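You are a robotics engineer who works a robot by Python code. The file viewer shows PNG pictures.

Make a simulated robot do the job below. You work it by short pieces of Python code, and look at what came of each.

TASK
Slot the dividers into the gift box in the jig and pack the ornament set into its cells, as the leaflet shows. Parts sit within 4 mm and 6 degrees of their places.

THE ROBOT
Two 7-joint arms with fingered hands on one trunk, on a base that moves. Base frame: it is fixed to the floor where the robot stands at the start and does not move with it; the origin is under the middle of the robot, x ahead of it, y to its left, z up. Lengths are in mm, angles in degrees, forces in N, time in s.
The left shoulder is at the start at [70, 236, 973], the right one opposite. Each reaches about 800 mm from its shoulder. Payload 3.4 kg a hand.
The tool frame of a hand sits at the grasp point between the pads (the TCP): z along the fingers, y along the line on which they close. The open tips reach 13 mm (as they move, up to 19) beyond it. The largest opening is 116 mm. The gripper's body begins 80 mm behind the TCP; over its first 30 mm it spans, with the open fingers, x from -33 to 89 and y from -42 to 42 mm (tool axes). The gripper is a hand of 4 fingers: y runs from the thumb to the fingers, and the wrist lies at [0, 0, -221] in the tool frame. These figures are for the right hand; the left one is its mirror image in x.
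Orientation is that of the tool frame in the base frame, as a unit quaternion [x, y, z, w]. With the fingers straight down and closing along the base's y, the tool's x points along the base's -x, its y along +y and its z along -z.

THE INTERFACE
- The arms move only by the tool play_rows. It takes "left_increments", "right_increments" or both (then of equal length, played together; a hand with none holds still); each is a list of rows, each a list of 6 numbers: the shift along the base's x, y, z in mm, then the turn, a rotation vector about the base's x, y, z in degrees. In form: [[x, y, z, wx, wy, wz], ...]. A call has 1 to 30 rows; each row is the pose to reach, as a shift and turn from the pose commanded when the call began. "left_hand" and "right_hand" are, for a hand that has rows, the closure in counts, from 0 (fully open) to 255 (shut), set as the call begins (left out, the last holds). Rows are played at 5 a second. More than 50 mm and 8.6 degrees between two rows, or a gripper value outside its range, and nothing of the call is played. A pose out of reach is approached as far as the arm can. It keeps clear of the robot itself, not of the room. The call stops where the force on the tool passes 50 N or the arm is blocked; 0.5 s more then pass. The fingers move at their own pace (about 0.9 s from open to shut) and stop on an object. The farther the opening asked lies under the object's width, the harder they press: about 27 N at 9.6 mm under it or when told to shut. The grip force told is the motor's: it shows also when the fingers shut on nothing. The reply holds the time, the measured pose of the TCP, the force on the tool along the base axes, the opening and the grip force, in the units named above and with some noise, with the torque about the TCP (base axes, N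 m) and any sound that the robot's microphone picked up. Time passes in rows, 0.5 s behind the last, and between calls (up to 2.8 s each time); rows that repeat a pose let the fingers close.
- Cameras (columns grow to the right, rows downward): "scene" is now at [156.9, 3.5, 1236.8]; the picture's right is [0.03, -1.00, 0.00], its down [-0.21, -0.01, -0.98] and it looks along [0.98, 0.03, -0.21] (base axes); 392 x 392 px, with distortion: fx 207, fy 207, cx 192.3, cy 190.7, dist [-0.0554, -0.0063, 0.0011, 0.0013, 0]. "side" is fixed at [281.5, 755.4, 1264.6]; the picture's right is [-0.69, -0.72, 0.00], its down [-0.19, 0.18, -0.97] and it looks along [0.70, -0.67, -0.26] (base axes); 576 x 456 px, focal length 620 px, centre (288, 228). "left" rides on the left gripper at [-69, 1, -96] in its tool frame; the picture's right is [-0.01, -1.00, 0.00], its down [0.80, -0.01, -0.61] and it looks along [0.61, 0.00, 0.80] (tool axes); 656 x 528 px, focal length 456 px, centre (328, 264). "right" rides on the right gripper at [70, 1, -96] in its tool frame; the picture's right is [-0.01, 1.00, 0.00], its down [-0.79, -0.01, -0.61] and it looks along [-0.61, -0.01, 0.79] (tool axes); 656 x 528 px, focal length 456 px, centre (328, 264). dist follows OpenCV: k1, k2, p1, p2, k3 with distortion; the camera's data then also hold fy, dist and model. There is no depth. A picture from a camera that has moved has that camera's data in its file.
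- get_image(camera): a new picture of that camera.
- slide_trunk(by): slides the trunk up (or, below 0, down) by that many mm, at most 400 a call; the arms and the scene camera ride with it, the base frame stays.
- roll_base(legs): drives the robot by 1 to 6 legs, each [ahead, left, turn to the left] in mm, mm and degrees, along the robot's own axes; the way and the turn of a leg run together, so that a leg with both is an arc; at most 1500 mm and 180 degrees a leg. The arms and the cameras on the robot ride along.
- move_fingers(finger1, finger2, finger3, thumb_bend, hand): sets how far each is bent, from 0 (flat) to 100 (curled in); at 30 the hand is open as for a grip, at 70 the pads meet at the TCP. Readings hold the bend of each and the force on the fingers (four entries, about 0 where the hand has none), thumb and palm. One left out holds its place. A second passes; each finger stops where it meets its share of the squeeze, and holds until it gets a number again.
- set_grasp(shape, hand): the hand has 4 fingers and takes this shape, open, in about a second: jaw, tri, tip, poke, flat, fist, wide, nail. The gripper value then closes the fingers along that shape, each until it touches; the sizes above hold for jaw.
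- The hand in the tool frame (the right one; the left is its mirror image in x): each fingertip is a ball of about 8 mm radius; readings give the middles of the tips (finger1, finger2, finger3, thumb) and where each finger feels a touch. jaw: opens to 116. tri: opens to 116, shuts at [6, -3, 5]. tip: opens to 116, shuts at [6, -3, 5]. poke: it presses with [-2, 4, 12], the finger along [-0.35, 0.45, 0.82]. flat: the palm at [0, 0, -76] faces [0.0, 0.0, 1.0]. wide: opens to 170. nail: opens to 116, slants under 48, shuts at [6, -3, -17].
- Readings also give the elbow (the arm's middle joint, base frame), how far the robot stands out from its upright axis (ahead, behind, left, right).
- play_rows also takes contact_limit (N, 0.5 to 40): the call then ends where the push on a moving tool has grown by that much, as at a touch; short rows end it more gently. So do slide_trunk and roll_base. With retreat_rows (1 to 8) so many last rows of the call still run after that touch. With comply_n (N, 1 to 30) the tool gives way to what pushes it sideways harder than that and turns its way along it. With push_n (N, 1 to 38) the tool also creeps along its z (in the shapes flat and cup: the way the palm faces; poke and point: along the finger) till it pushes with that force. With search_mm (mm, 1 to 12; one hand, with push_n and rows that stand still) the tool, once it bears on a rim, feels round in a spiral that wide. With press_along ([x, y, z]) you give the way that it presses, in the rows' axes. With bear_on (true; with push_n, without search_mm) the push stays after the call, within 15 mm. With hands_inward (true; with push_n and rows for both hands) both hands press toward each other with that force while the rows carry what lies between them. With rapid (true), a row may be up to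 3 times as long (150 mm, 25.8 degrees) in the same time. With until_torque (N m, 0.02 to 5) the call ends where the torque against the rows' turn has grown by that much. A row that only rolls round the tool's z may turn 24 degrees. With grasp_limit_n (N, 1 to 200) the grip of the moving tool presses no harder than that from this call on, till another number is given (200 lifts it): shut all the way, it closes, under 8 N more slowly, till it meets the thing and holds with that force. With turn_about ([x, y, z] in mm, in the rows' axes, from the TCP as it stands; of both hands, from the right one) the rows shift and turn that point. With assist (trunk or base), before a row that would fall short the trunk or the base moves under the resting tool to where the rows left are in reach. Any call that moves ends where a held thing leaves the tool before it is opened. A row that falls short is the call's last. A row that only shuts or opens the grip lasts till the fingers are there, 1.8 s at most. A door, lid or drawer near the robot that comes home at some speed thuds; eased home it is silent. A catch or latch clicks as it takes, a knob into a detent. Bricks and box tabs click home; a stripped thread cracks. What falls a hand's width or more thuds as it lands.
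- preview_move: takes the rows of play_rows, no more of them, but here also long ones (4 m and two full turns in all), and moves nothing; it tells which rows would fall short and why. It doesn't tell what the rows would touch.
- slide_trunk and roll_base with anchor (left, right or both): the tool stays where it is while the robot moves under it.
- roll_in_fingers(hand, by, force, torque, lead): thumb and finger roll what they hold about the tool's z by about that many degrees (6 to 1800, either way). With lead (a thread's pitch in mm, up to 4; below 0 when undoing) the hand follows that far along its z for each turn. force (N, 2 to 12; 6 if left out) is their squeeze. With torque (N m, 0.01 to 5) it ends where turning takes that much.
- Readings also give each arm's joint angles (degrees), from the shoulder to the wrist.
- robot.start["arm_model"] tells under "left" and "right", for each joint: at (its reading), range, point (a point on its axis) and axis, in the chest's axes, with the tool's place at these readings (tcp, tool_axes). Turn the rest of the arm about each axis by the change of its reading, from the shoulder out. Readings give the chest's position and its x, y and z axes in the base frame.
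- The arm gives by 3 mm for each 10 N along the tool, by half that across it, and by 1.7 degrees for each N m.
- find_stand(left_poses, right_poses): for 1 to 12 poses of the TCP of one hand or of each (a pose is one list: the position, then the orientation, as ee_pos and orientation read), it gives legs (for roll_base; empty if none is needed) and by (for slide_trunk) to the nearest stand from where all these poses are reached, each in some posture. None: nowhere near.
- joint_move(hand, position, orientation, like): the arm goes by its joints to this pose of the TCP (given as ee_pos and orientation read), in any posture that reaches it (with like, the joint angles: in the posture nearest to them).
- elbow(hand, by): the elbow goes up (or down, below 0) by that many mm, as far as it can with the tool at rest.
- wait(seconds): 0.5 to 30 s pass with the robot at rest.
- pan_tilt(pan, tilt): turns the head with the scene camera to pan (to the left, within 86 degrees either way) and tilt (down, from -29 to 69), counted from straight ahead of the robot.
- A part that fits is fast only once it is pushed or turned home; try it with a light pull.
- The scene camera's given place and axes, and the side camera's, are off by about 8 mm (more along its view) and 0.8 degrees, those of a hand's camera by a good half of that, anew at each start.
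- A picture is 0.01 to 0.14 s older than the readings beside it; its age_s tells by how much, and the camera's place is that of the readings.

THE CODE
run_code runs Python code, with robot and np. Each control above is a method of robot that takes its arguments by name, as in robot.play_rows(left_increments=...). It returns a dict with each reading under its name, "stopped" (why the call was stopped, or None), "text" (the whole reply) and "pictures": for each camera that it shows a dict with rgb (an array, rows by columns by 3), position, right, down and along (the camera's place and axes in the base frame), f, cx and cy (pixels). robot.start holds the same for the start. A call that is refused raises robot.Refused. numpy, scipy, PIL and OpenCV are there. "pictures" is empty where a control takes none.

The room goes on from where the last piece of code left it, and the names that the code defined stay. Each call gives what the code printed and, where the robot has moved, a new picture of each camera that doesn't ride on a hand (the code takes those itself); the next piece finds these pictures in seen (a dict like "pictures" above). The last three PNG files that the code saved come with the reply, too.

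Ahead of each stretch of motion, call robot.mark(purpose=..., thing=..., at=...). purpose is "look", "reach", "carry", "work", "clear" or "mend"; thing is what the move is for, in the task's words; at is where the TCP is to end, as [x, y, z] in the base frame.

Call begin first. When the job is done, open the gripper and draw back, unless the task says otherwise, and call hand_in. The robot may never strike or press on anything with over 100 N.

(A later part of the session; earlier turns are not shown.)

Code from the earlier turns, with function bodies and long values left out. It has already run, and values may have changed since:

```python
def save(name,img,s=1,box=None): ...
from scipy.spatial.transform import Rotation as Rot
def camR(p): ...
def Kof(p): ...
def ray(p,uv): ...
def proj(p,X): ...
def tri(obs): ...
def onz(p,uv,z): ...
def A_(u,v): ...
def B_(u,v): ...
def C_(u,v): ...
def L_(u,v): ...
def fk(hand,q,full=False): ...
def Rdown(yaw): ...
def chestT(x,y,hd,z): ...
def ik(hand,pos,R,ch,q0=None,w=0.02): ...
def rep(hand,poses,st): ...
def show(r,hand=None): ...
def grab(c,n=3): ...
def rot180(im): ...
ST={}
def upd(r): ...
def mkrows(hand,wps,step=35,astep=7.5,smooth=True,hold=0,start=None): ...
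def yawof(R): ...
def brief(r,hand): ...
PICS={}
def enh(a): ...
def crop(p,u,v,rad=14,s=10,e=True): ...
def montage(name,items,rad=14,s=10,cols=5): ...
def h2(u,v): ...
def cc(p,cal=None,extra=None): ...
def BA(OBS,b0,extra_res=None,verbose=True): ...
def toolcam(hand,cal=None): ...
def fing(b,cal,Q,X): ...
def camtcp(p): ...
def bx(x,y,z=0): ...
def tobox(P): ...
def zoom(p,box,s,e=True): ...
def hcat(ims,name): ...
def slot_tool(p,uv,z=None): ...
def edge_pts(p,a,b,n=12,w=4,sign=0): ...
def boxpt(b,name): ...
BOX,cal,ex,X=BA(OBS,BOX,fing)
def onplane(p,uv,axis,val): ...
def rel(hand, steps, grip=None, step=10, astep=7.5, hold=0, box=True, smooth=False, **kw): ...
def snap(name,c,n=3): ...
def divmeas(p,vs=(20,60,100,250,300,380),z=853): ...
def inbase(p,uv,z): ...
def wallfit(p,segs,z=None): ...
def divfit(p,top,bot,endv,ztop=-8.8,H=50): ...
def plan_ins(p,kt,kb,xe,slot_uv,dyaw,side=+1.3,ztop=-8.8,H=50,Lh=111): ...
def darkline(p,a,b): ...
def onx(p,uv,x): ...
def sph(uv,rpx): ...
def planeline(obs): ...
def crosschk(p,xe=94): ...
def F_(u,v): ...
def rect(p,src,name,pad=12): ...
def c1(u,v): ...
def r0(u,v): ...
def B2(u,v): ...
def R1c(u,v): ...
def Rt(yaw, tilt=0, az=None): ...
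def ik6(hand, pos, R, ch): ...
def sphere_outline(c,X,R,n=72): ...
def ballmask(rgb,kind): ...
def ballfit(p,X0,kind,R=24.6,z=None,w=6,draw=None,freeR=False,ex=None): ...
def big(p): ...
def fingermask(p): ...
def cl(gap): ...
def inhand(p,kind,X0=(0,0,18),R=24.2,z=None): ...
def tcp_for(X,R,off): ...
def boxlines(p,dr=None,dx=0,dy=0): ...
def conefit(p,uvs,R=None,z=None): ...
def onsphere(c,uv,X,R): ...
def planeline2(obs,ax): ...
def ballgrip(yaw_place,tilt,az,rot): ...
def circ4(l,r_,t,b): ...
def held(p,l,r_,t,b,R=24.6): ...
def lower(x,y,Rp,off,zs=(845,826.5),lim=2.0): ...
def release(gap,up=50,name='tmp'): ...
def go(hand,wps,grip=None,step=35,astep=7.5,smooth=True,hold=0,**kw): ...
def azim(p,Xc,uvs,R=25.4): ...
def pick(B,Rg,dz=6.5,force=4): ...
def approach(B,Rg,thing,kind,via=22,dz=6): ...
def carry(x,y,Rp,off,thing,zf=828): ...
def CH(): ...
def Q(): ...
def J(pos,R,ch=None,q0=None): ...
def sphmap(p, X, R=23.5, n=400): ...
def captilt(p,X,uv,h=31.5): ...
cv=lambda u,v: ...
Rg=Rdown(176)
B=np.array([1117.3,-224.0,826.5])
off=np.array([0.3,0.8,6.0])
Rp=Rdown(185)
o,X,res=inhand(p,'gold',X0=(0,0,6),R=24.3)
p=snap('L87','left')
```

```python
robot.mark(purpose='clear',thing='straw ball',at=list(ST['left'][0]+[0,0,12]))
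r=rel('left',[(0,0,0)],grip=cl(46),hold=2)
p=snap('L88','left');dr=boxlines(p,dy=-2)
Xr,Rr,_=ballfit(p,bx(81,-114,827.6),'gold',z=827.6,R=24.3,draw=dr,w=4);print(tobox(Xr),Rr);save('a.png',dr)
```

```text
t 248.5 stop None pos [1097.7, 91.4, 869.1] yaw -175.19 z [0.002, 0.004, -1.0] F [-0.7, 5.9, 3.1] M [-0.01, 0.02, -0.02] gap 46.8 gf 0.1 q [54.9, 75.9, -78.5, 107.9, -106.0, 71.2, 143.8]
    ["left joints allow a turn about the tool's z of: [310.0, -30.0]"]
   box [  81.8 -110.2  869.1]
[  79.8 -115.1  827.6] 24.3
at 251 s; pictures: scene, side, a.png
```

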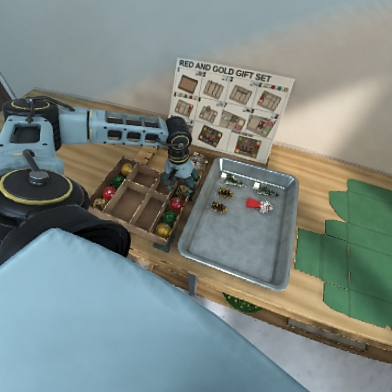

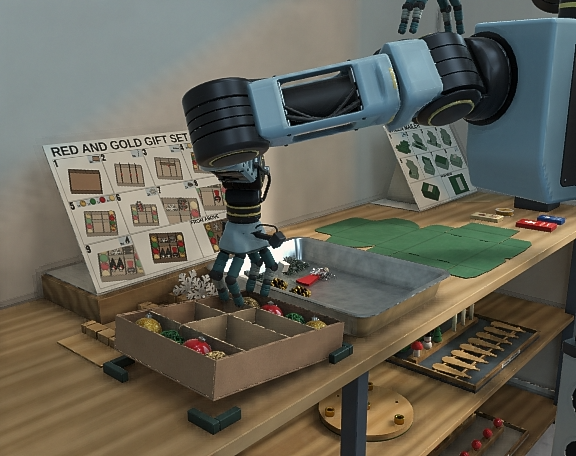

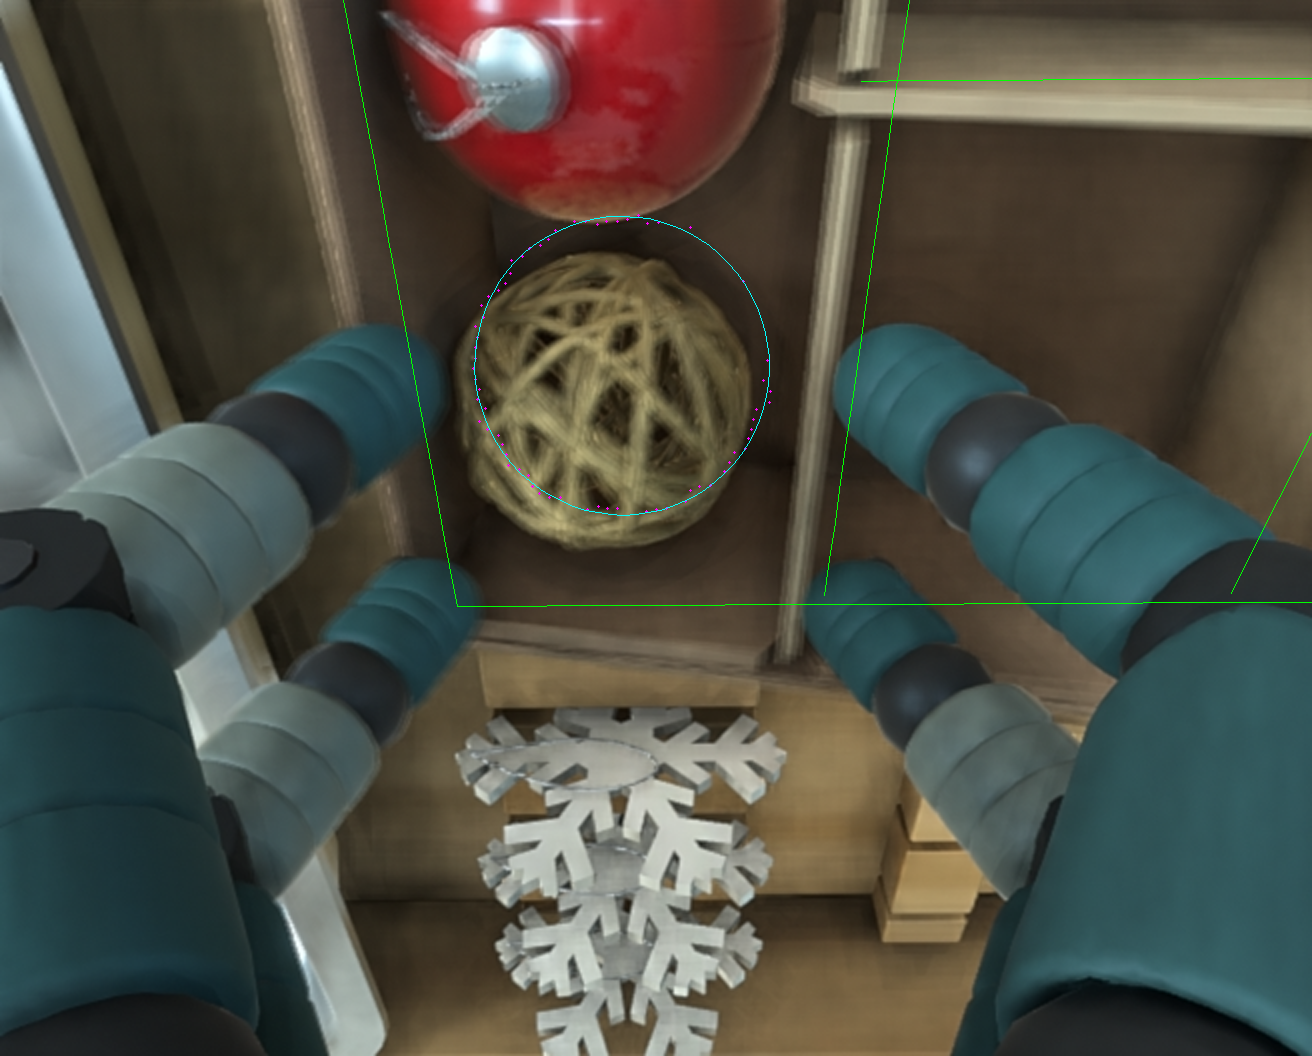

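```python
print(ST['r']['text'])
p=snap('L89','left');save('a.png',boxlines(p,dy=-2))
s=snap('S89','side');zoom(s,(80,250,380,450),4,False).save('b.png')
s2=snap('C89','scene');zoom(s2,(70,130,230,270),6,False).save('c.png')
```

```text
clock: 248.5
left_ee_pos: [1097.7, 91.4, 869.1]
left_orientation: [0.999, 0.042, 0.001, -0.002]
left_force: [-0.7, 5.9, 3.1]
left_mean force: [-0.44, 4.1, 1.68]
left_moment: [-0.01, 0.02, -0.02]
left_finger_gap: 46.8
left_gripper_force: 0.1
left_shape: jaw
left_bend: [54.0, 54.0, 54.0, 54.0]
left_finger forces: [3.3, 3.2, 0.4, 0.0, 0.1, 0.0]
left_fingertips: [[-18.5, 31.0, 4.4], [19.0, 30.1, 4.9], [19.3, -31.2, 4.9], [-19.8, -31.0, 3.9]]
left_touch: [[-22.4, 34.8, 12.3], [14.5, 33.6, 12.9], [19.3, -25.1, 10.6], -]
left_joint angles: [54.9, 75.9, -78.5, 107.9, -106.0, 71.2, 143.8]
left_elbow: [884.3, 286.2, 1196.8]
right_ee_pos: [1097.2, -449.2, 1337.9]
right_orientation: [0.132, 0.991, -0.001, 0.0]
right_force: [-0.2, 0.1, -0.3]
right_mean force: [0.16, -0.11, -0.14]
right_moment: [0.02, -0.01, 0.0]
right_finger_gap: 115.8
right_gripper_force: 0.0
right_shape: jaw
right_bend: [30.0, 30.0, 30.0, 30.0]
right_finger forces: [0.0, 0.0, 0.1, 0.0, 0.0, 0.1]
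right_fingertips: [[19.0, 65.4, 4.8], [-19.5, 65.7, 5.0], [-18.5, -66.0, 4.5], [19.1, -65.7, 4.7]]
right_joint angles: [130.4, 6.8, -115.6, 30.0, -52.8, 115.2, 112.5]
right_elbow: [824.2, -460.0, 1414.9]
left joints allow a turn about the tool's z of: [310.0, -30.0]
trunk travel left (down, up): [-752.0, 188.0]
robot x, y, heading: [609.7, -155.4, -15.3]
stands out: [593.0, 263.0, 562.0, 313.0]
chest position: [613.8, -151.8, 1244.8]
chest axes: [[0.9653, -0.2611, -0.0019], [0.2611, 0.9653, -0.002], [0.0023, 0.0015, 1.0]]
head pan, tilt: [42.0, 55.0]
at 251 s; pictures: a.png, b.png, c.png
```

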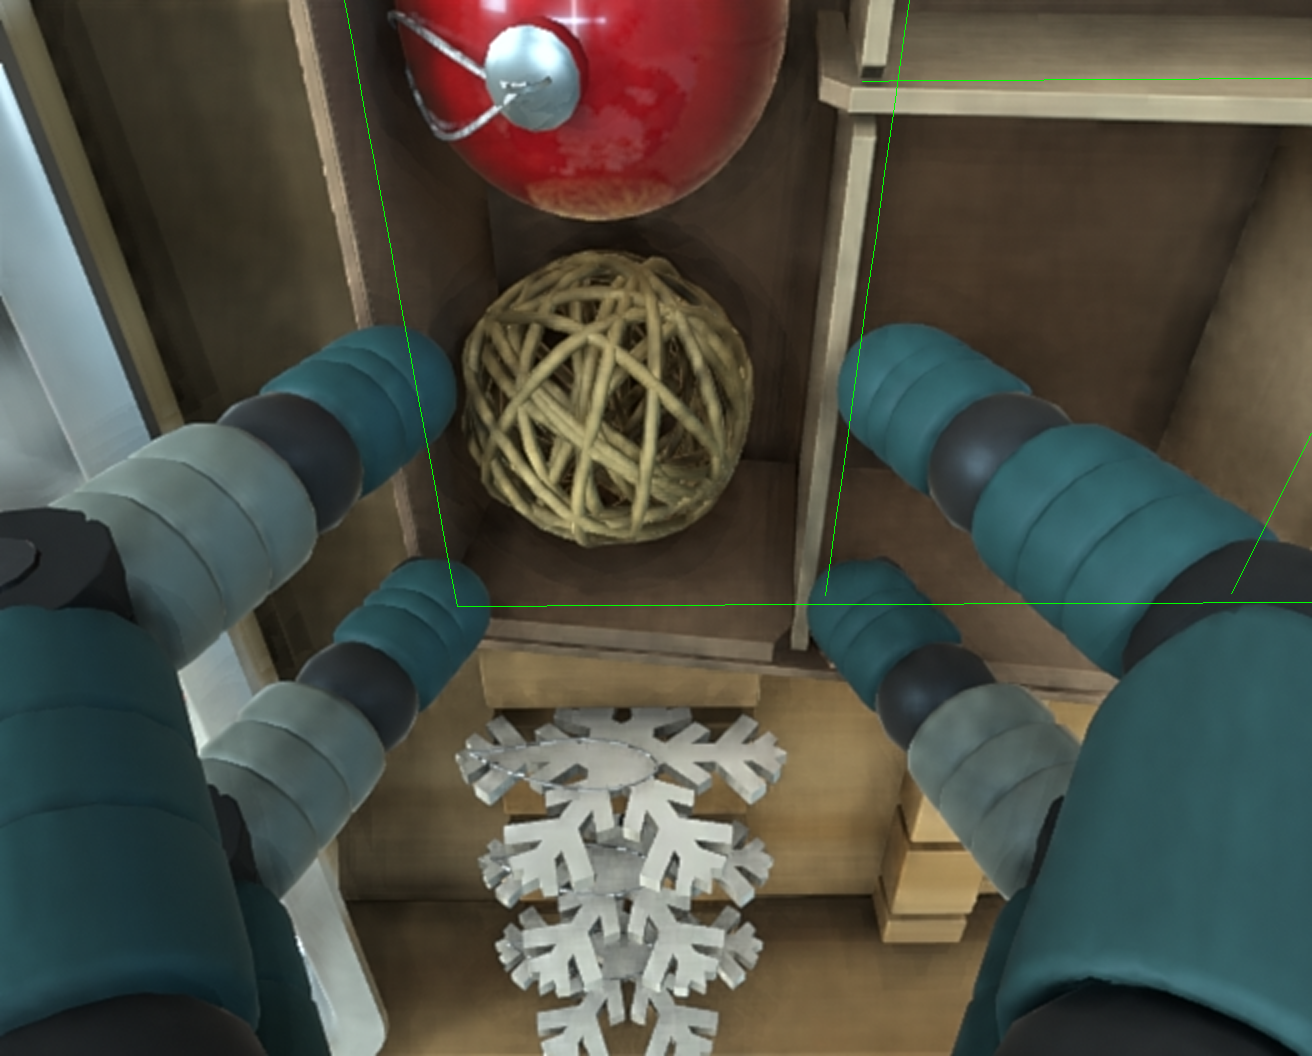

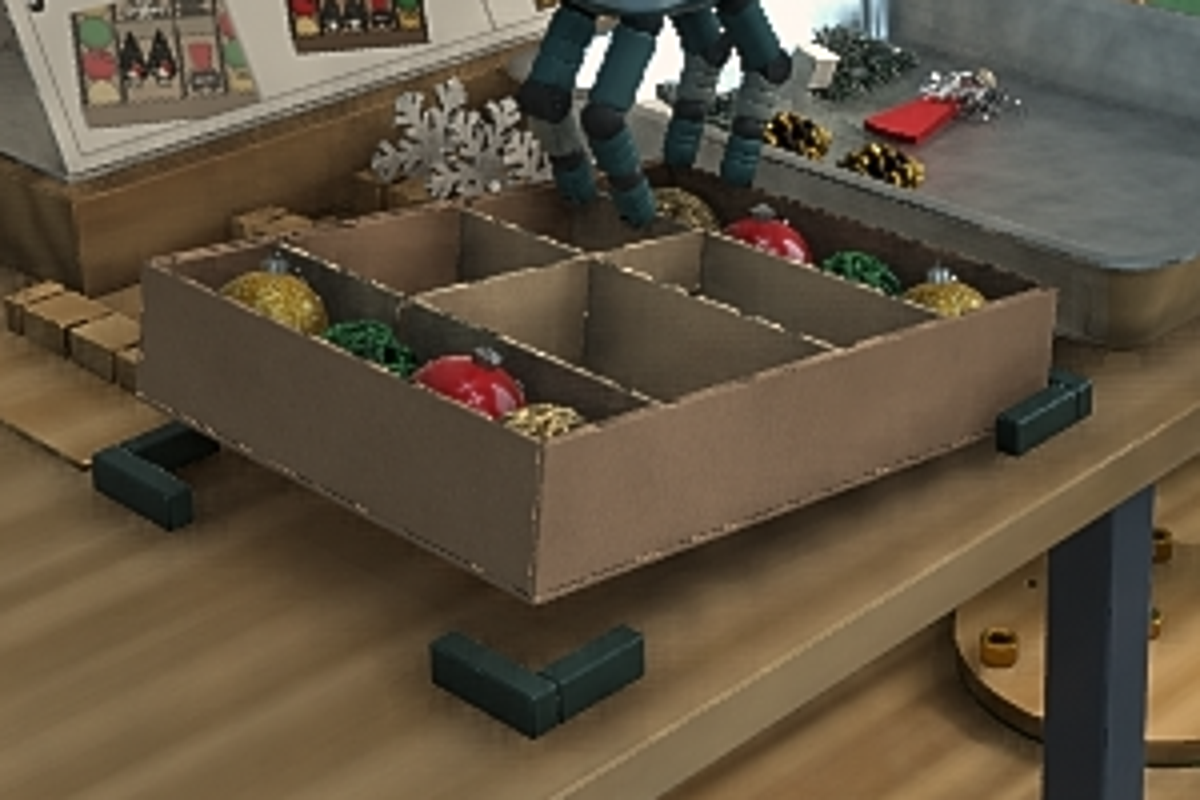

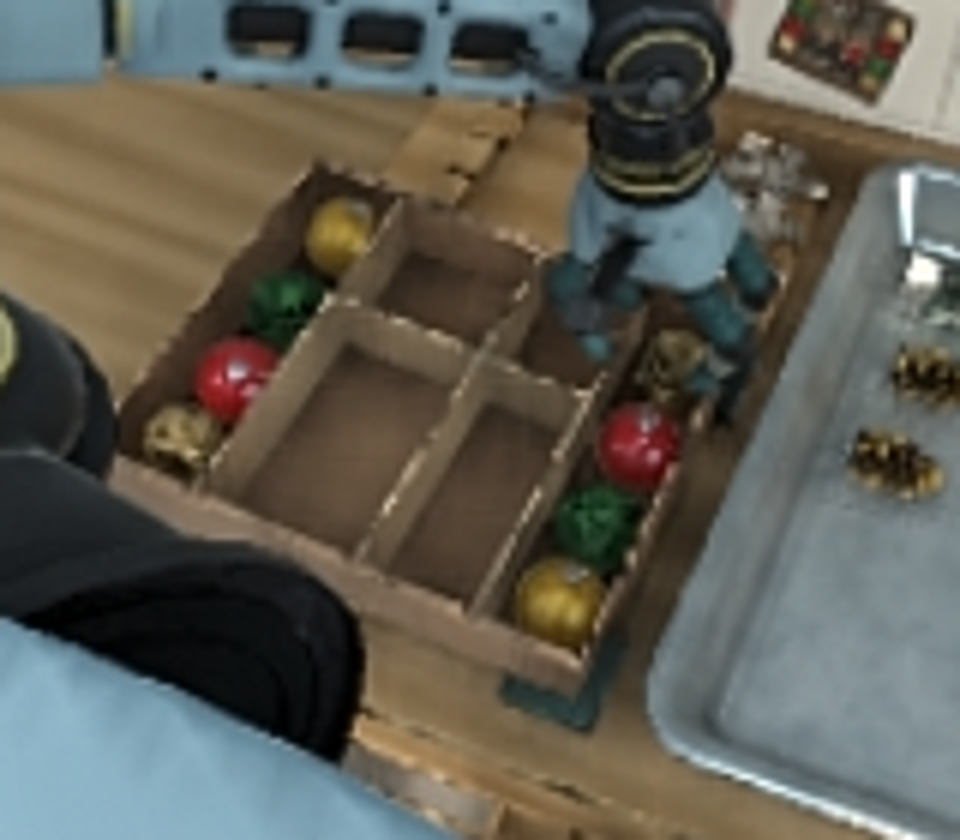

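```python
robot.mark(purpose='mend',thing='gift box',at=list(ST['left'][0]+[0,9,3]))
Rb=Rot.from_euler('z',BOX[2],degrees=True)
ys=[1.2,2.4,3.4,4.2,4.9,5.5,6.1,6.7,7.3,7.9,8.5,9.2,10]
rows=[[*map(float,Rb.apply([0,y,0])),0,0,0] for y in ys]
r=upd(robot.play_rows(left_increments=rows));brief(r,'left');print(r['text'][:200],r['left_finger forces'],r['left_touch'] if 'left_touch' in r else '')
p=snap('L90','left');save('a.png',boxlines(p,dy=-2))
s=snap('S90','side');zoom(s,(80,250,380,450),4,False).save('b.png')
```

```text
t 253.7 stop None pos [1096.1, 99.1, 868.7] yaw -175.30 z [0.002, 0.002, -1.0] F [-0.2, -0.2, -0.2] M [-0.01, 0.01, 0.01] gap 45.8 gf 0.1 q [54.4, 77.4, -78.4, 108.0, -105.3, 70.2, 142.3]
    ["left joints allow a turn about the tool's z of: [310.0, -30.0]"]
clock: 253.7
left_ee_pos: [1096.1, 99.1, 868.7]
left_orientation: [0.999, 0.041, 0.001, -0.001]
left_force: [-0.2, -0.2, -0.2]
left_moment: [-0.01, 0.01, 0.01]
left_finger_gap: 45.8
left_gripper_force [0.0, 0.0, 0.0, 0.1, 0.0, 0.0]
at 254 s; pictures: scene, side, a.png, b.png
```

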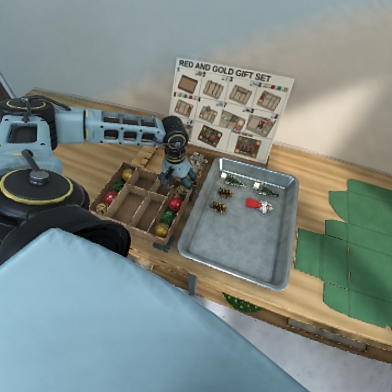

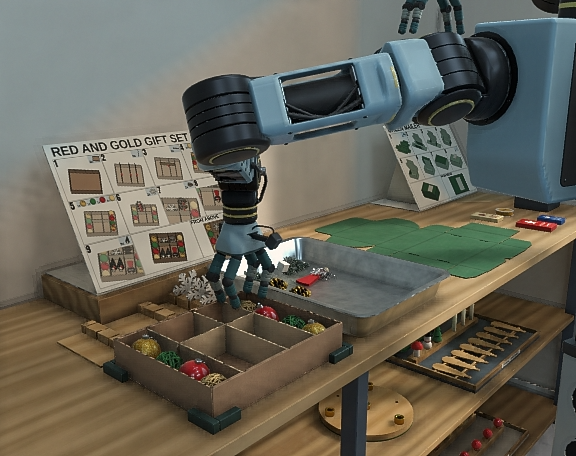

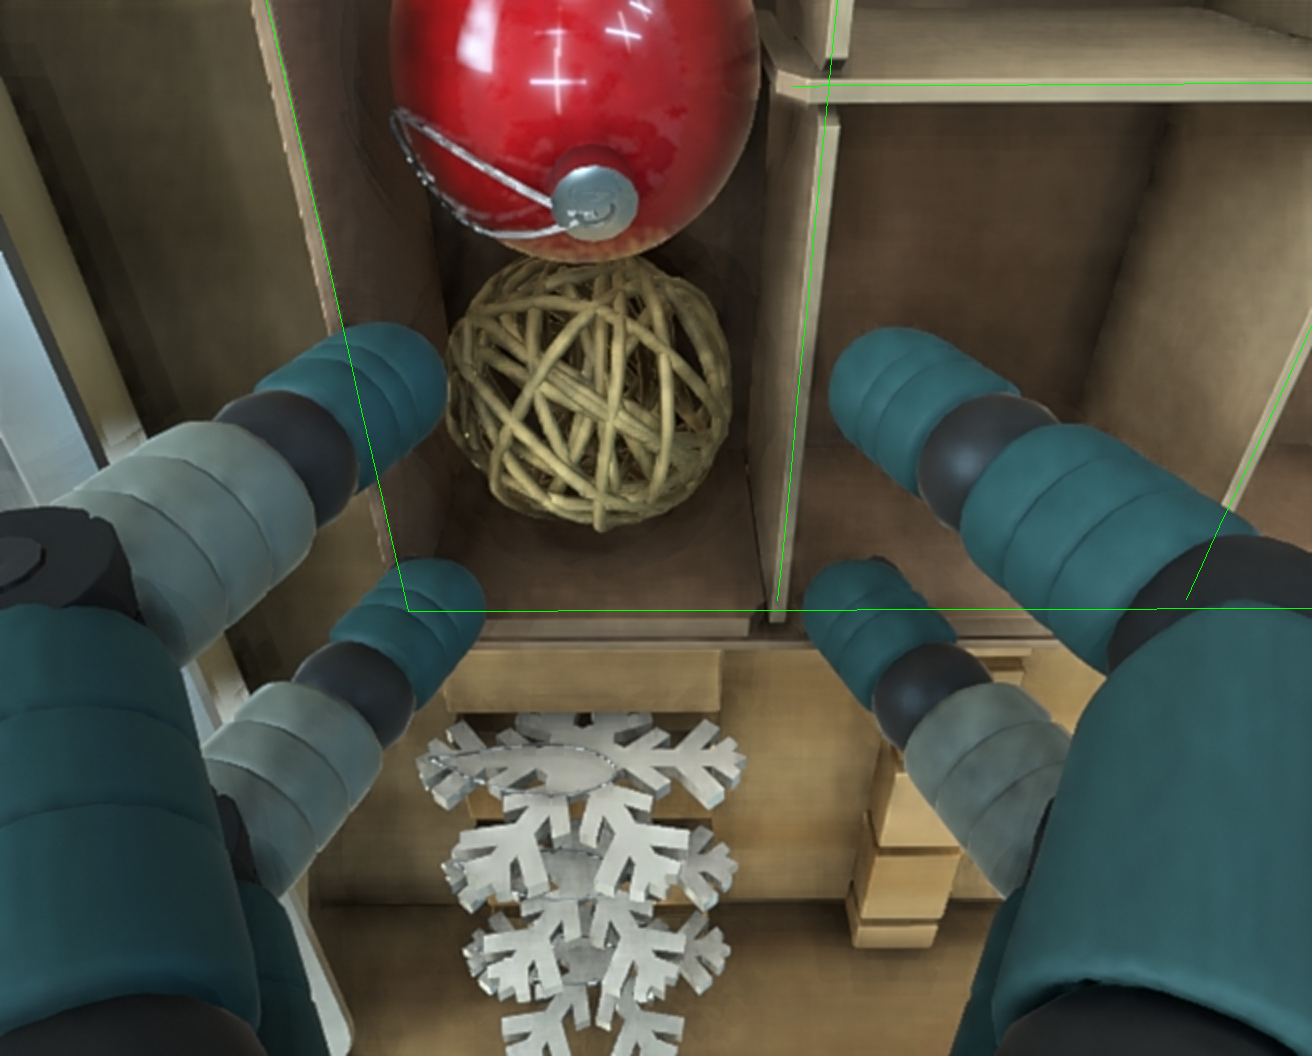

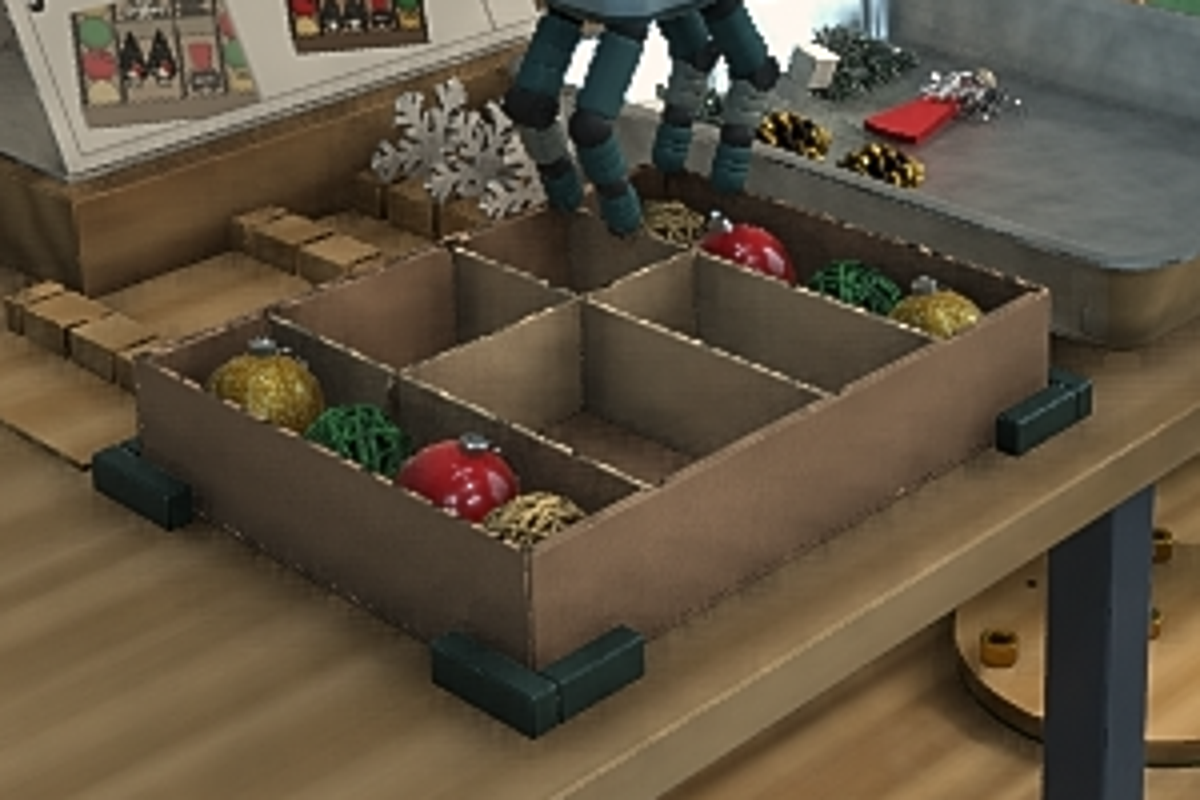

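```python
pts=[h2(390,50),h2(760,50),h2(590,262),h2(700,205),h2(500,240),h2(745,130),h2(398,100)]
X,R_=conefit(p,pts,R=24.7);print('red free z',tobox(X),captilt(p,X,(594,203),30.5))
X,R_=conefit(p,pts,z=828);print('red z828',tobox(X),R_,captilt(p,X,(594,203),30.5))
Xs,Rr,_=ballfit(p,bx(81,-112,827.6),'gold',z=827.6,R=24.3,w=4);print(tobox(Xs))
Xs,R_=conefit(p,[h2(446,385),h2(732,385),h2(590,527),h2(500,272),h2(680,275)],z=827.6);print(tobox(Xs),R_)
p1=PICS['L87'];X1,R_=conefit(p1,[h2(440,0),h2(820,20),h2(635,202),h2(760,150),h2(520,165)],z=828);print('before',tobox(X1),R_,captilt(p1,X1,(627,45),30.5))
s=snap('S91','side',8);s2=snap('C91','scene',8)
zoom(s,(105,290,355,420),5,False).save('b.png');zoom(s2,(80,150,200,255),9,False).save('c.png')
```

```text
red free z [  34.3 -112.3  826.3] [16.3  7. ]
red z828 [  34.  -112.2  828. ] 24.398514929041372 [15.8  6.9]
[  81.8 -112.6  827.6]
[  82.3 -112.7  827.6] 23.619129817527245
before [  26.3 -114.3  828. ] 24.61217973159538 [-0.7  0.3]
at 254 s; pictures: b.png, c.png
```

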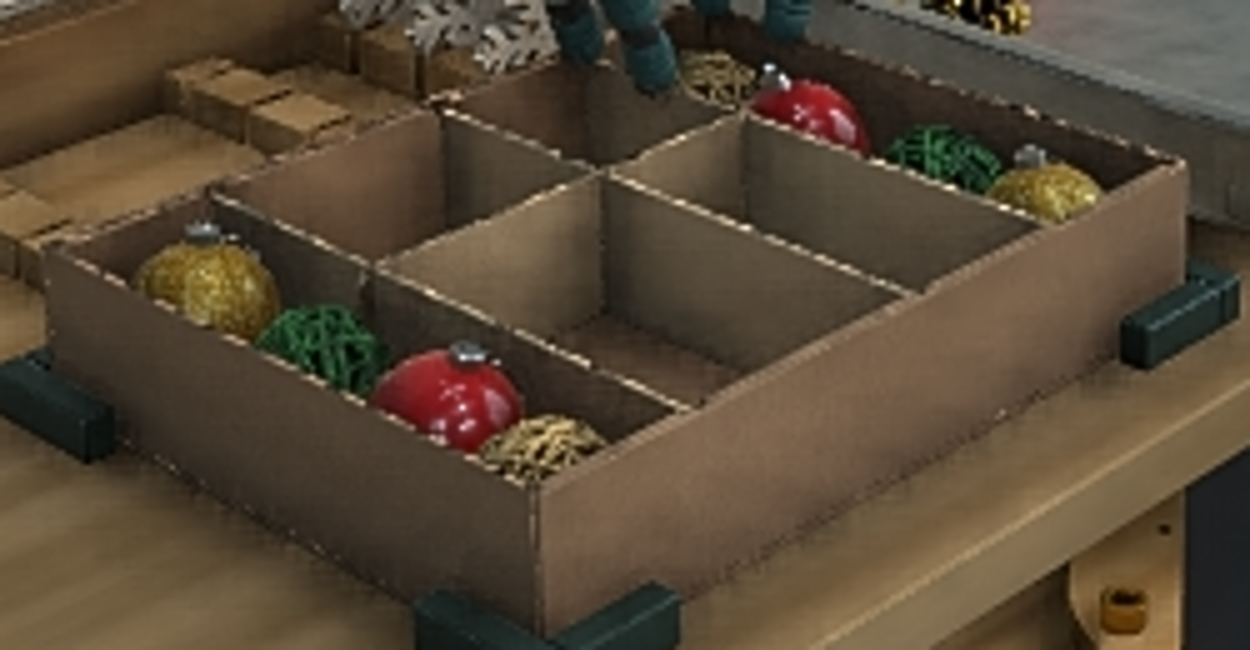

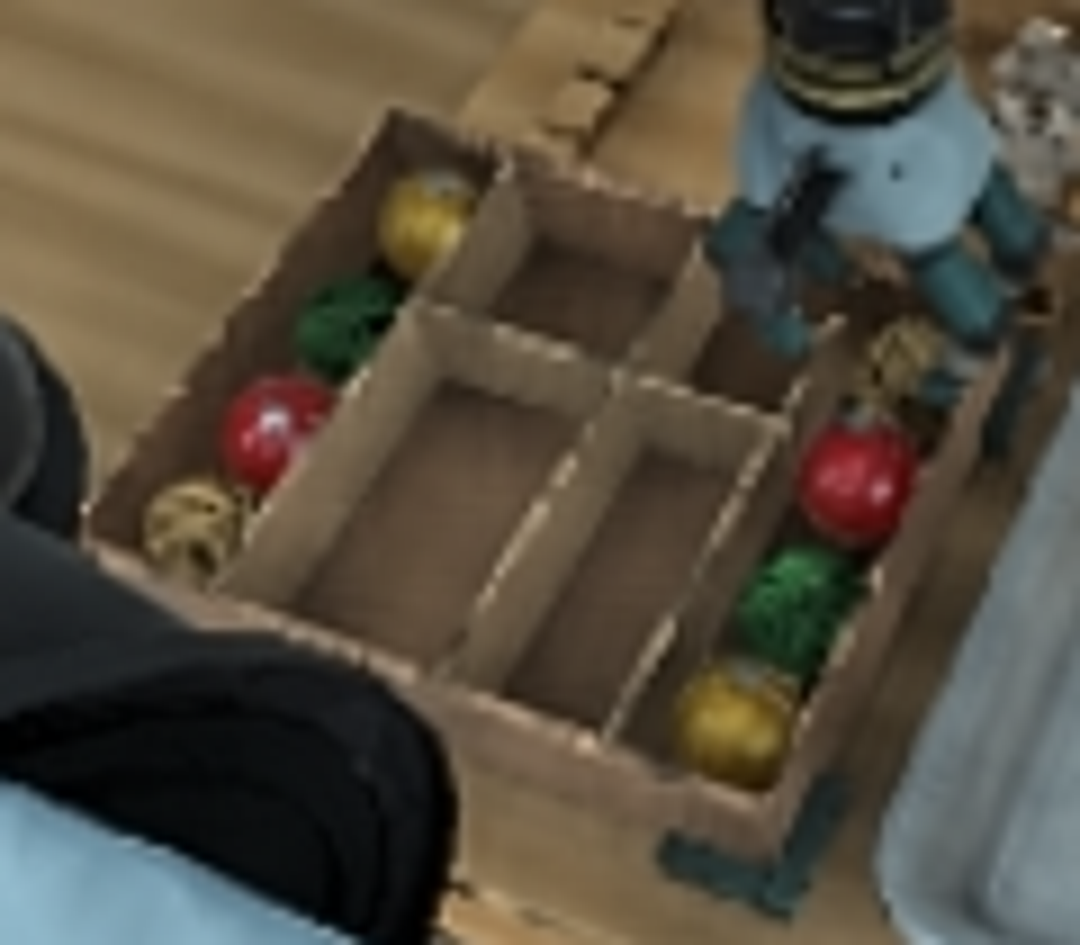

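```python
robot.mark(purpose='mend',thing='red bauble',at=list(bx(24.8,-108.5,863)))
p0,R0=ST['left'];R5=Rdown(185)
r=go('left',[(p0+[0,0,10],R5,8),(bx(60,-106,882),R5,20),(bx(28,-108.5,879),R5,18),(bx(24.5,-108.5,870),R5,7)],grip=cl(20),smooth=False)
p=snap('L92','left');print(tobox(ST['left'][0]),r['left_fingertips']);dr=boxlines(p,dy=-2)
Xg,Rr,_=ballfit(p,bx(-28,-115,827.3),'green',z=827.3,R=23.6,draw=dr,w=4);print(tobox(Xg));save('a.png',dr)
```

```text
t 255.4 stop None pos [1041.6, 88.5, 871.3] yaw -174.96 z [0.0, -0.004, -1.0] F [-1.2, -0.2, 0.0] M [-0.01, 0.0, 0.0] gap 20.3 gf 0.1 q [51.3, 83.7, -79.4, 120.9, -108.7, 68.4, 150.6]
    ["left joints allow a turn about the tool's z of: [320.0, -20.0]"]
[  25.2 -108.8  871.9] [[-19.0, 18.2, 4.0], [19.1, 17.2, 3.7], [19.0, -17.6, 5.3], [-17.9, -17.7, 5.4]]
[ -25.7 -116.7  827.3]
at 255 s; pictures: scene, side, a.png
```

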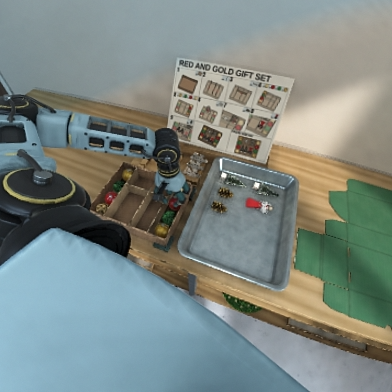

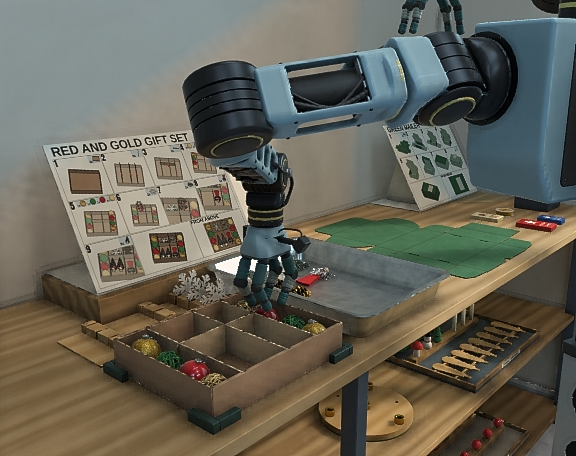

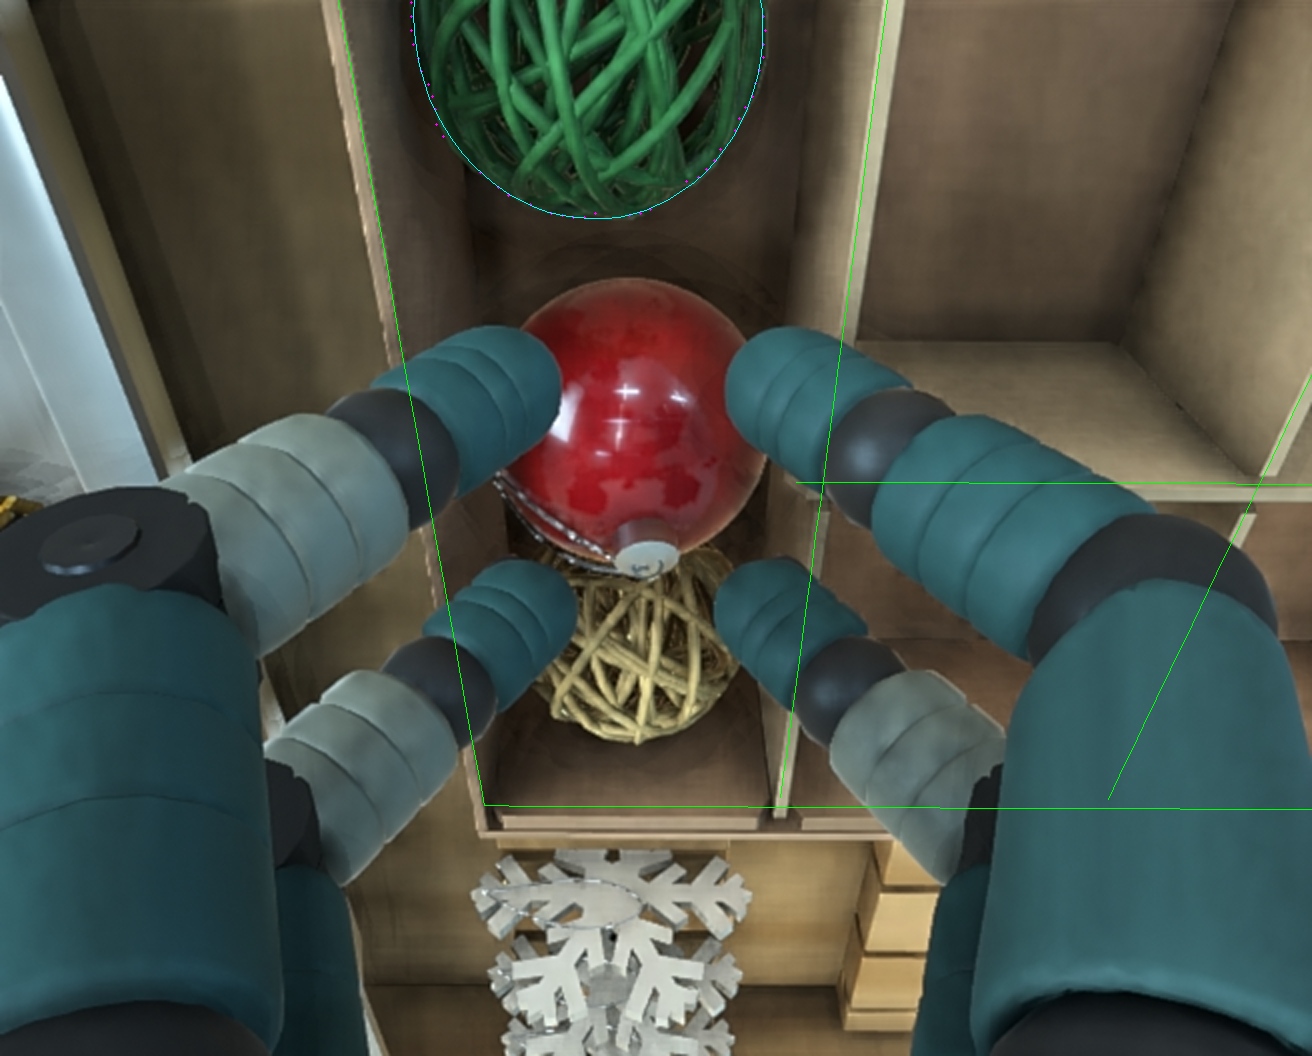

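```python
X,R_=conefit(p,[h2(632,277),h2(540,315),h2(735,325),h2(760,470),h2(700,540),h2(570,545)],z=828);print(tobox(X),R_,captilt(p,X,(646,559),30.5))
print(tobox(onz(cc(p),h2(646,559),857.2)))
Xc,e=tri([(cc(p),h2(646,559)),(cc(PICS['L90']),h2(594,203))]);print(tobox(Xc),e)
t,Re=camtcp(p);print(tobox(t+Re.apply([19,0,4.5])))
```

```text
[  34.5 -111.8  828. ] 24.30788678581108 [14.7  5.5]
[  42.4 -109.   857.2]
[  42.2 -108.8  857.4] [np.float64(0.15777708471602794), np.float64(0.15777708471608387)]
[  44.2 -108.8  867.4]
at 255 s; pictures: none, as the robot has not moved
```

```python
r=rel('left',[(0,0,-8.4)],step=3,contact_limit=2)
r=rel('left',[(0,0,0)],grip=cl(6),grasp_limit_n=1,hold=2)
print(r['left_fingertips'],r['left_finger forces'],r['left_mean force'])
p=snap('L93','left');dr=boxlines(p,dy=-2);save('a.png',dr[100:900,300:1000],1.4)
```

```text
t 256.5 stop None pos [1039.3, 87.8, 860.3] yaw -174.96 z [-0.002, -0.002, -1.0] F [-0.3, -0.5, -0.4] M [0.0, 0.0, -0.02] gap 20.3 gf 0.0 q [50.4, 83.0, -80.0, 120.1, -109.7, 67.3, 150.9]
    ["left joints allow a turn about the tool's z of: [320.0, -20.0]"]
   box [  23.3 -108.6  860.3]
t 257.9 stop None pos [1039.6, 87.9, 860.4] yaw -174.96 z [0.0, -0.004, -1.0] F [-1.4, 0.3, 1.2] M [0.02, 0.0, 0.05] gap 9.9 gf 0.7 q [50.4, 83.0, -80.0, 120.0, -109.6, 67.2, 150.8]
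    ["left joints allow a turn about the tool's z of: [320.0, -20.0]"]
   box [  23.6 -108.5  860.4]
[[-18.7, 13.5, 3.1], [19.3, 15.4, 4.3], [18.3, -13.3, 5.9], [-18.0, -11.3, 4.5]] [0.0, 1.2, 0.3, 0.1, 0.0, 0.0] [-0.14, -0.22, 0.87]
at 258 s; pictures: scene, side, a.png
```

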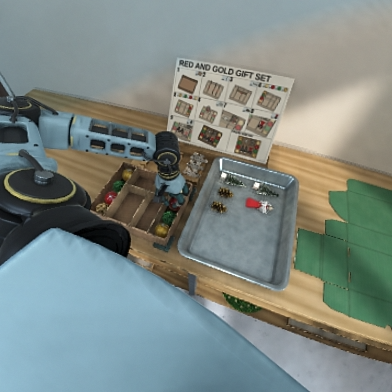

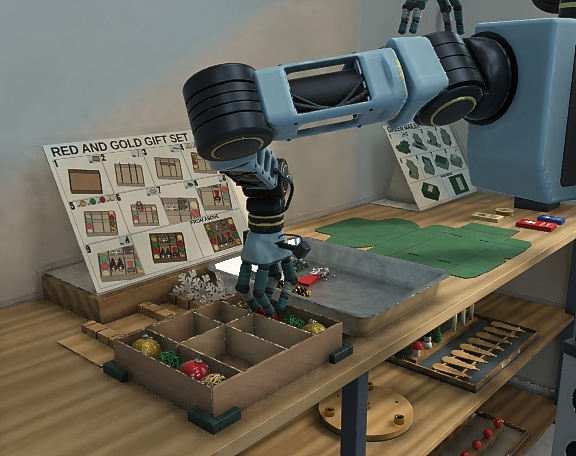

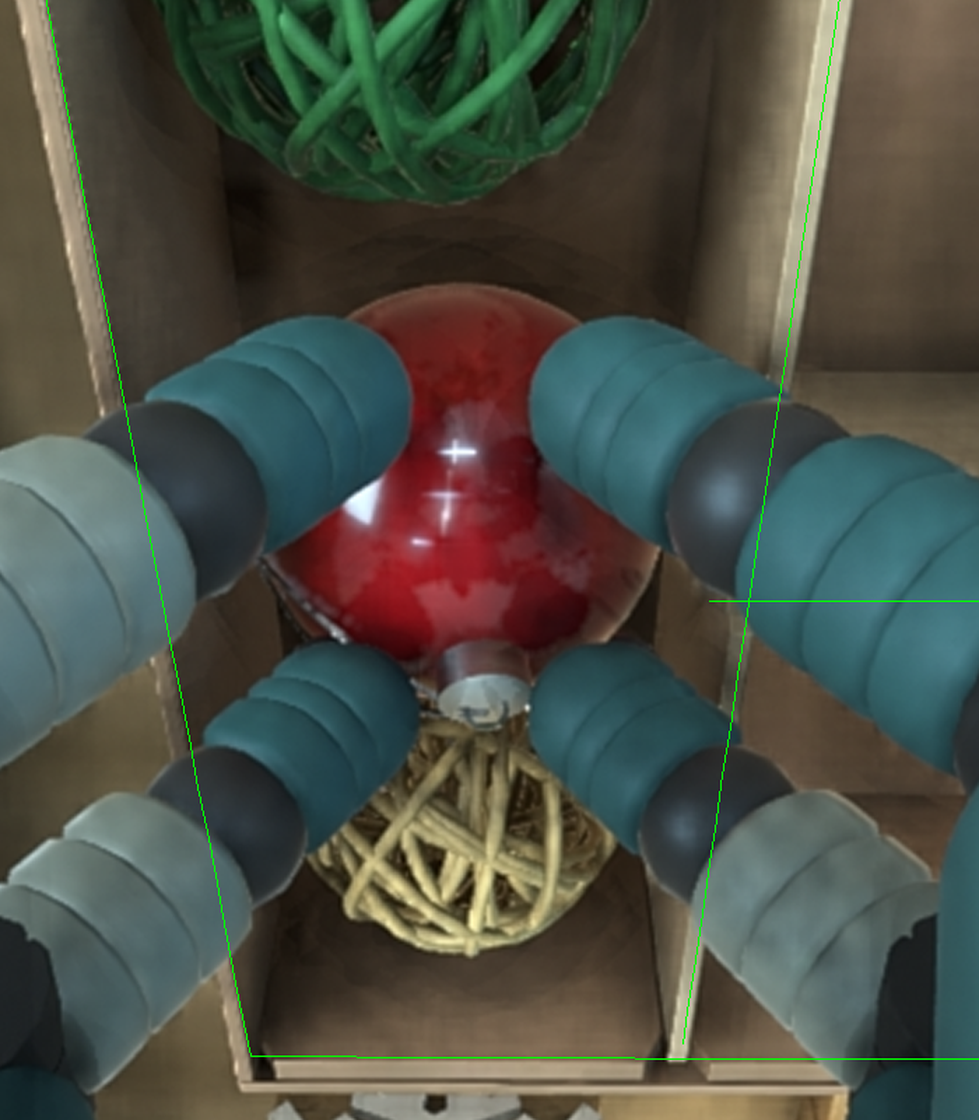

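```python
r=rel('left',[(-5,-1.4,1.3),(-12.5,-3.6,2.2)],step=2,hold=1)
print(r['left_fingertips'],r['left_finger forces'],r['left_mean force'])
p=snap('L94','left');dr=boxlines(p,dy=-1.5,dx=1.5);save('a.png',dr[100:900,300:1000],1.4)
```

```text
t 259.7 stop None pos [1027.7, 84.8, 862.7] yaw -174.96 z [0.0, -0.002, -1.0] F [-0.9, -0.2, 0.9] M [-0.01, -0.01, 0.0] gap 6.1 gf 0.0 q [49.8, 84.0, -80.2, 122.8, -110.8, 67.2, 152.9]
    ["left joints allow a turn about the tool's z of: [320.0, -20.0]"]
   box [  11.5 -110.6  862.7]
Traceback (most recent call last):
  File "code137", line 2, in <module>
    print(r['left_fingertips'],r['left_finger forces'],r['left_mean force'])
                                                       ~^^^^^^^^^^^^^^^^^^^
KeyError: 'left_mean force'
at 260 s; pictures: scene, side
```

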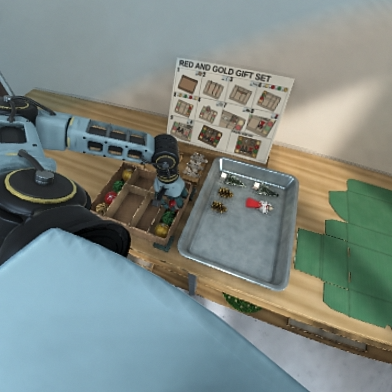

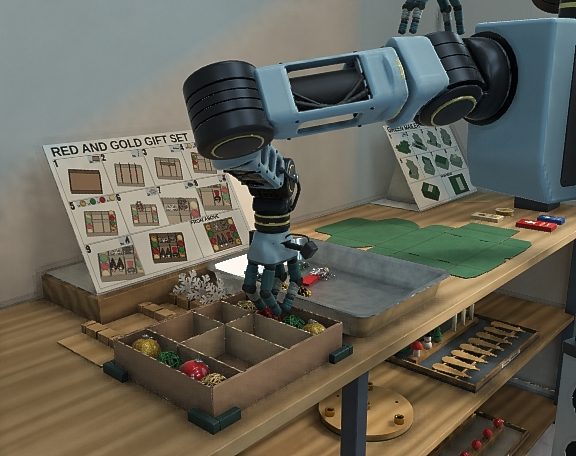

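```python
print(r['left_fingertips'],r['left_finger forces'])
p=snap('L94','left');dr=boxlines(p,dy=-1.5,dx=1.5);save('a.png',dr[100:900,300:1000],1.4)
```

```text
[[-18.5, 11.1, 3.9], [19.2, 12.1, 5.8], [19.0, -11.4, 4.7], [-17.6, -11.4, 4.8]] [0.0, 0.4, 0.3, 0.0, 0.0, 0.0]
at 260 s; pictures: a.png
```

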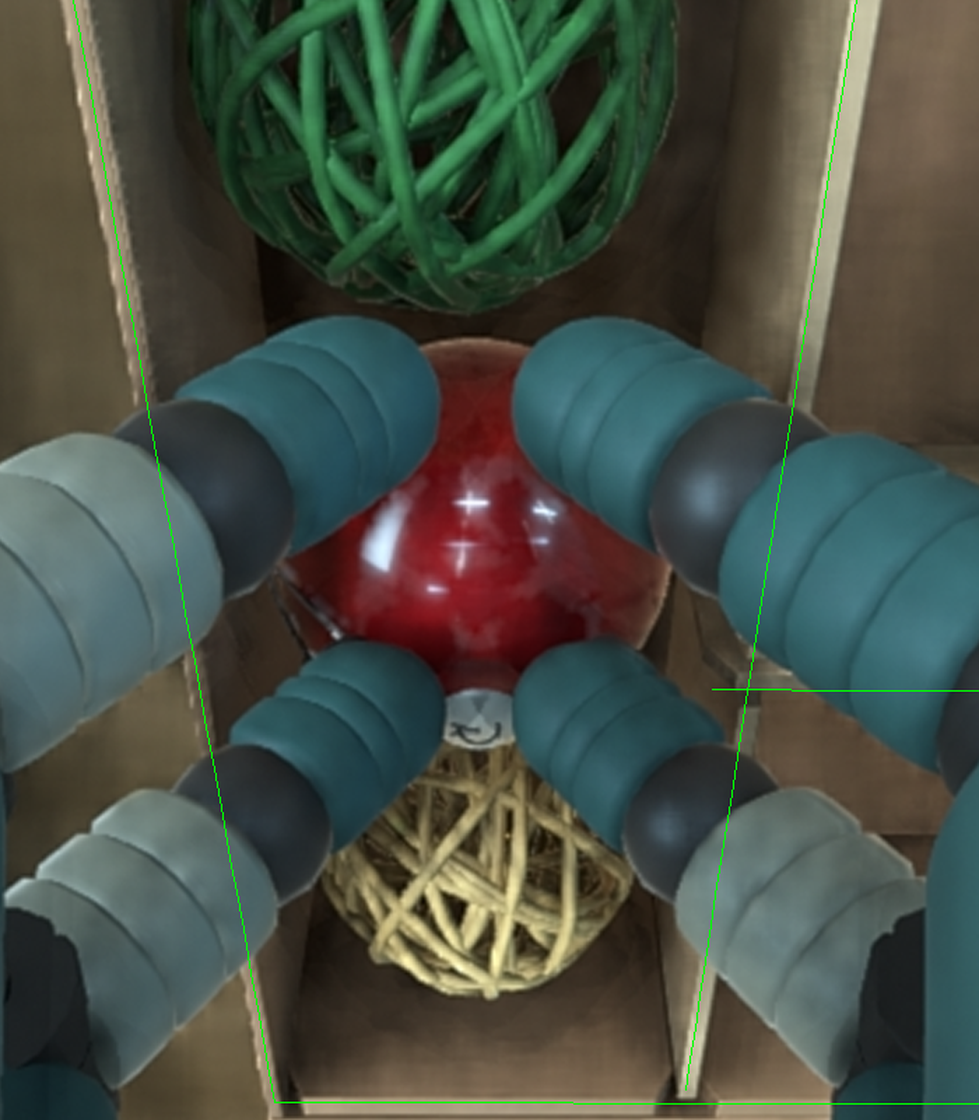

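```python
cw=lambda u,v:h2(300+u/1.4,100+v/1.4)
X,R_=conefit(p,[cw(470,338),cw(425,345),cw(530,348),cw(671,575),cw(648,640),cw(275,570),cw(297,632)],z=828);print(tobox(X),R_,captilt(p,X,(300+479/1.4,100+719/1.4),30.5))
for nm,uv,z in [('div',(850,100),852.7),('div far',(690,1090),852.7),('wall in',(112,150),855),('cross',(740,678),852.7),('liner',(480,1099),852.7)]:print(nm,tobox(onz(cc(p),cw(*uv),z)))
Xg,Rr,_=ballfit(p,bx(-26,-116,827.3),'green',z=827.3,R=23.6,w=4);print(tobox(Xg))
Xs,Rr,_=ballfit(p,bx(82,-112,827.6),'gold',z=827.6,R=24,w=3,ex=fingermask(p));print(tobox(Xs))
```

```text
[  29.4 -112.2  828. ] 24.674566921043454 [4.3 1.9]
div [-30.6 -80.8 852.7]
div far [109.9 -80.8 852.7]
wall in [ -27.1 -140.6  855. ]
cross [ 30.7 -82.6 852.7]
liner [ 112.4 -111.7  852.7]
[ -27.2 -115.6  827.3]
[  80.4 -112.7  827.6]
at 260 s; pictures: none, as the robot has not moved
```

```python
r=rel('left',[(-3.6,-0.9,0.2)],step=1.3,hold=1)
robot.mark(purpose='clear',thing='red bauble',at=list(ST['left'][0]+[0,0,18]))
p0,R0=ST['left']
r=go('left',[(p0+[0,0,1],R0,.5),(p0+[0,0,6],R0,4),(p0+[-2,0,18],R0,10)],grip=cl(22),smooth=False)
p=snap('L95','left');dr=boxlines(p,dy=-1,dx=0.5);
Xg,Rr,_=ballfit(p,bx(-27,-116,827.3),'green',z=827.3,R=23.6,w=4,draw=dr);print(tobox(Xg))
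Xr,Rr,_=ballfit(p,bx(27,-113,828),'red',z=828,R=24.6,draw=dr,w=3,ex=fingermask(p));print(tobox(Xr));save('a.png',dr)
```

```text
t 260.8 stop None pos [1024.4, 83.8, 864.9] yaw -174.96 z [-0.002, -0.004, -1.0] F [-0.3, 0.2, 0.5] M [0.03, 0.03, 0.0] gap 6.5 gf 0.0 q [49.7, 84.2, -80.2, 123.6, -111.1, 67.3, 153.5]
    ["left joints allow a turn about the tool's z of: [320.0, -10.0]"]
   box [   8.1 -111.3  864.9]
t 263.1 stop None pos [1021.3, 82.8, 882.1] yaw -174.96 z [-0.002, -0.004, -1.0] F [-0.2, 0.5, 0.2] M [0.01, -0.03, 0.01] gap 22.2 gf 0.1 q [50.8, 86.2, -78.7, 126.1, -109.3, 69.2, 153.5]
    ["left joints allow a turn about the tool's z of: [320.0, -10.0]"]
[ -28.1 -116.8  827.3]
[  25.2 -115.5  828. ]
at 263 s; pictures: scene, side, a.png
```

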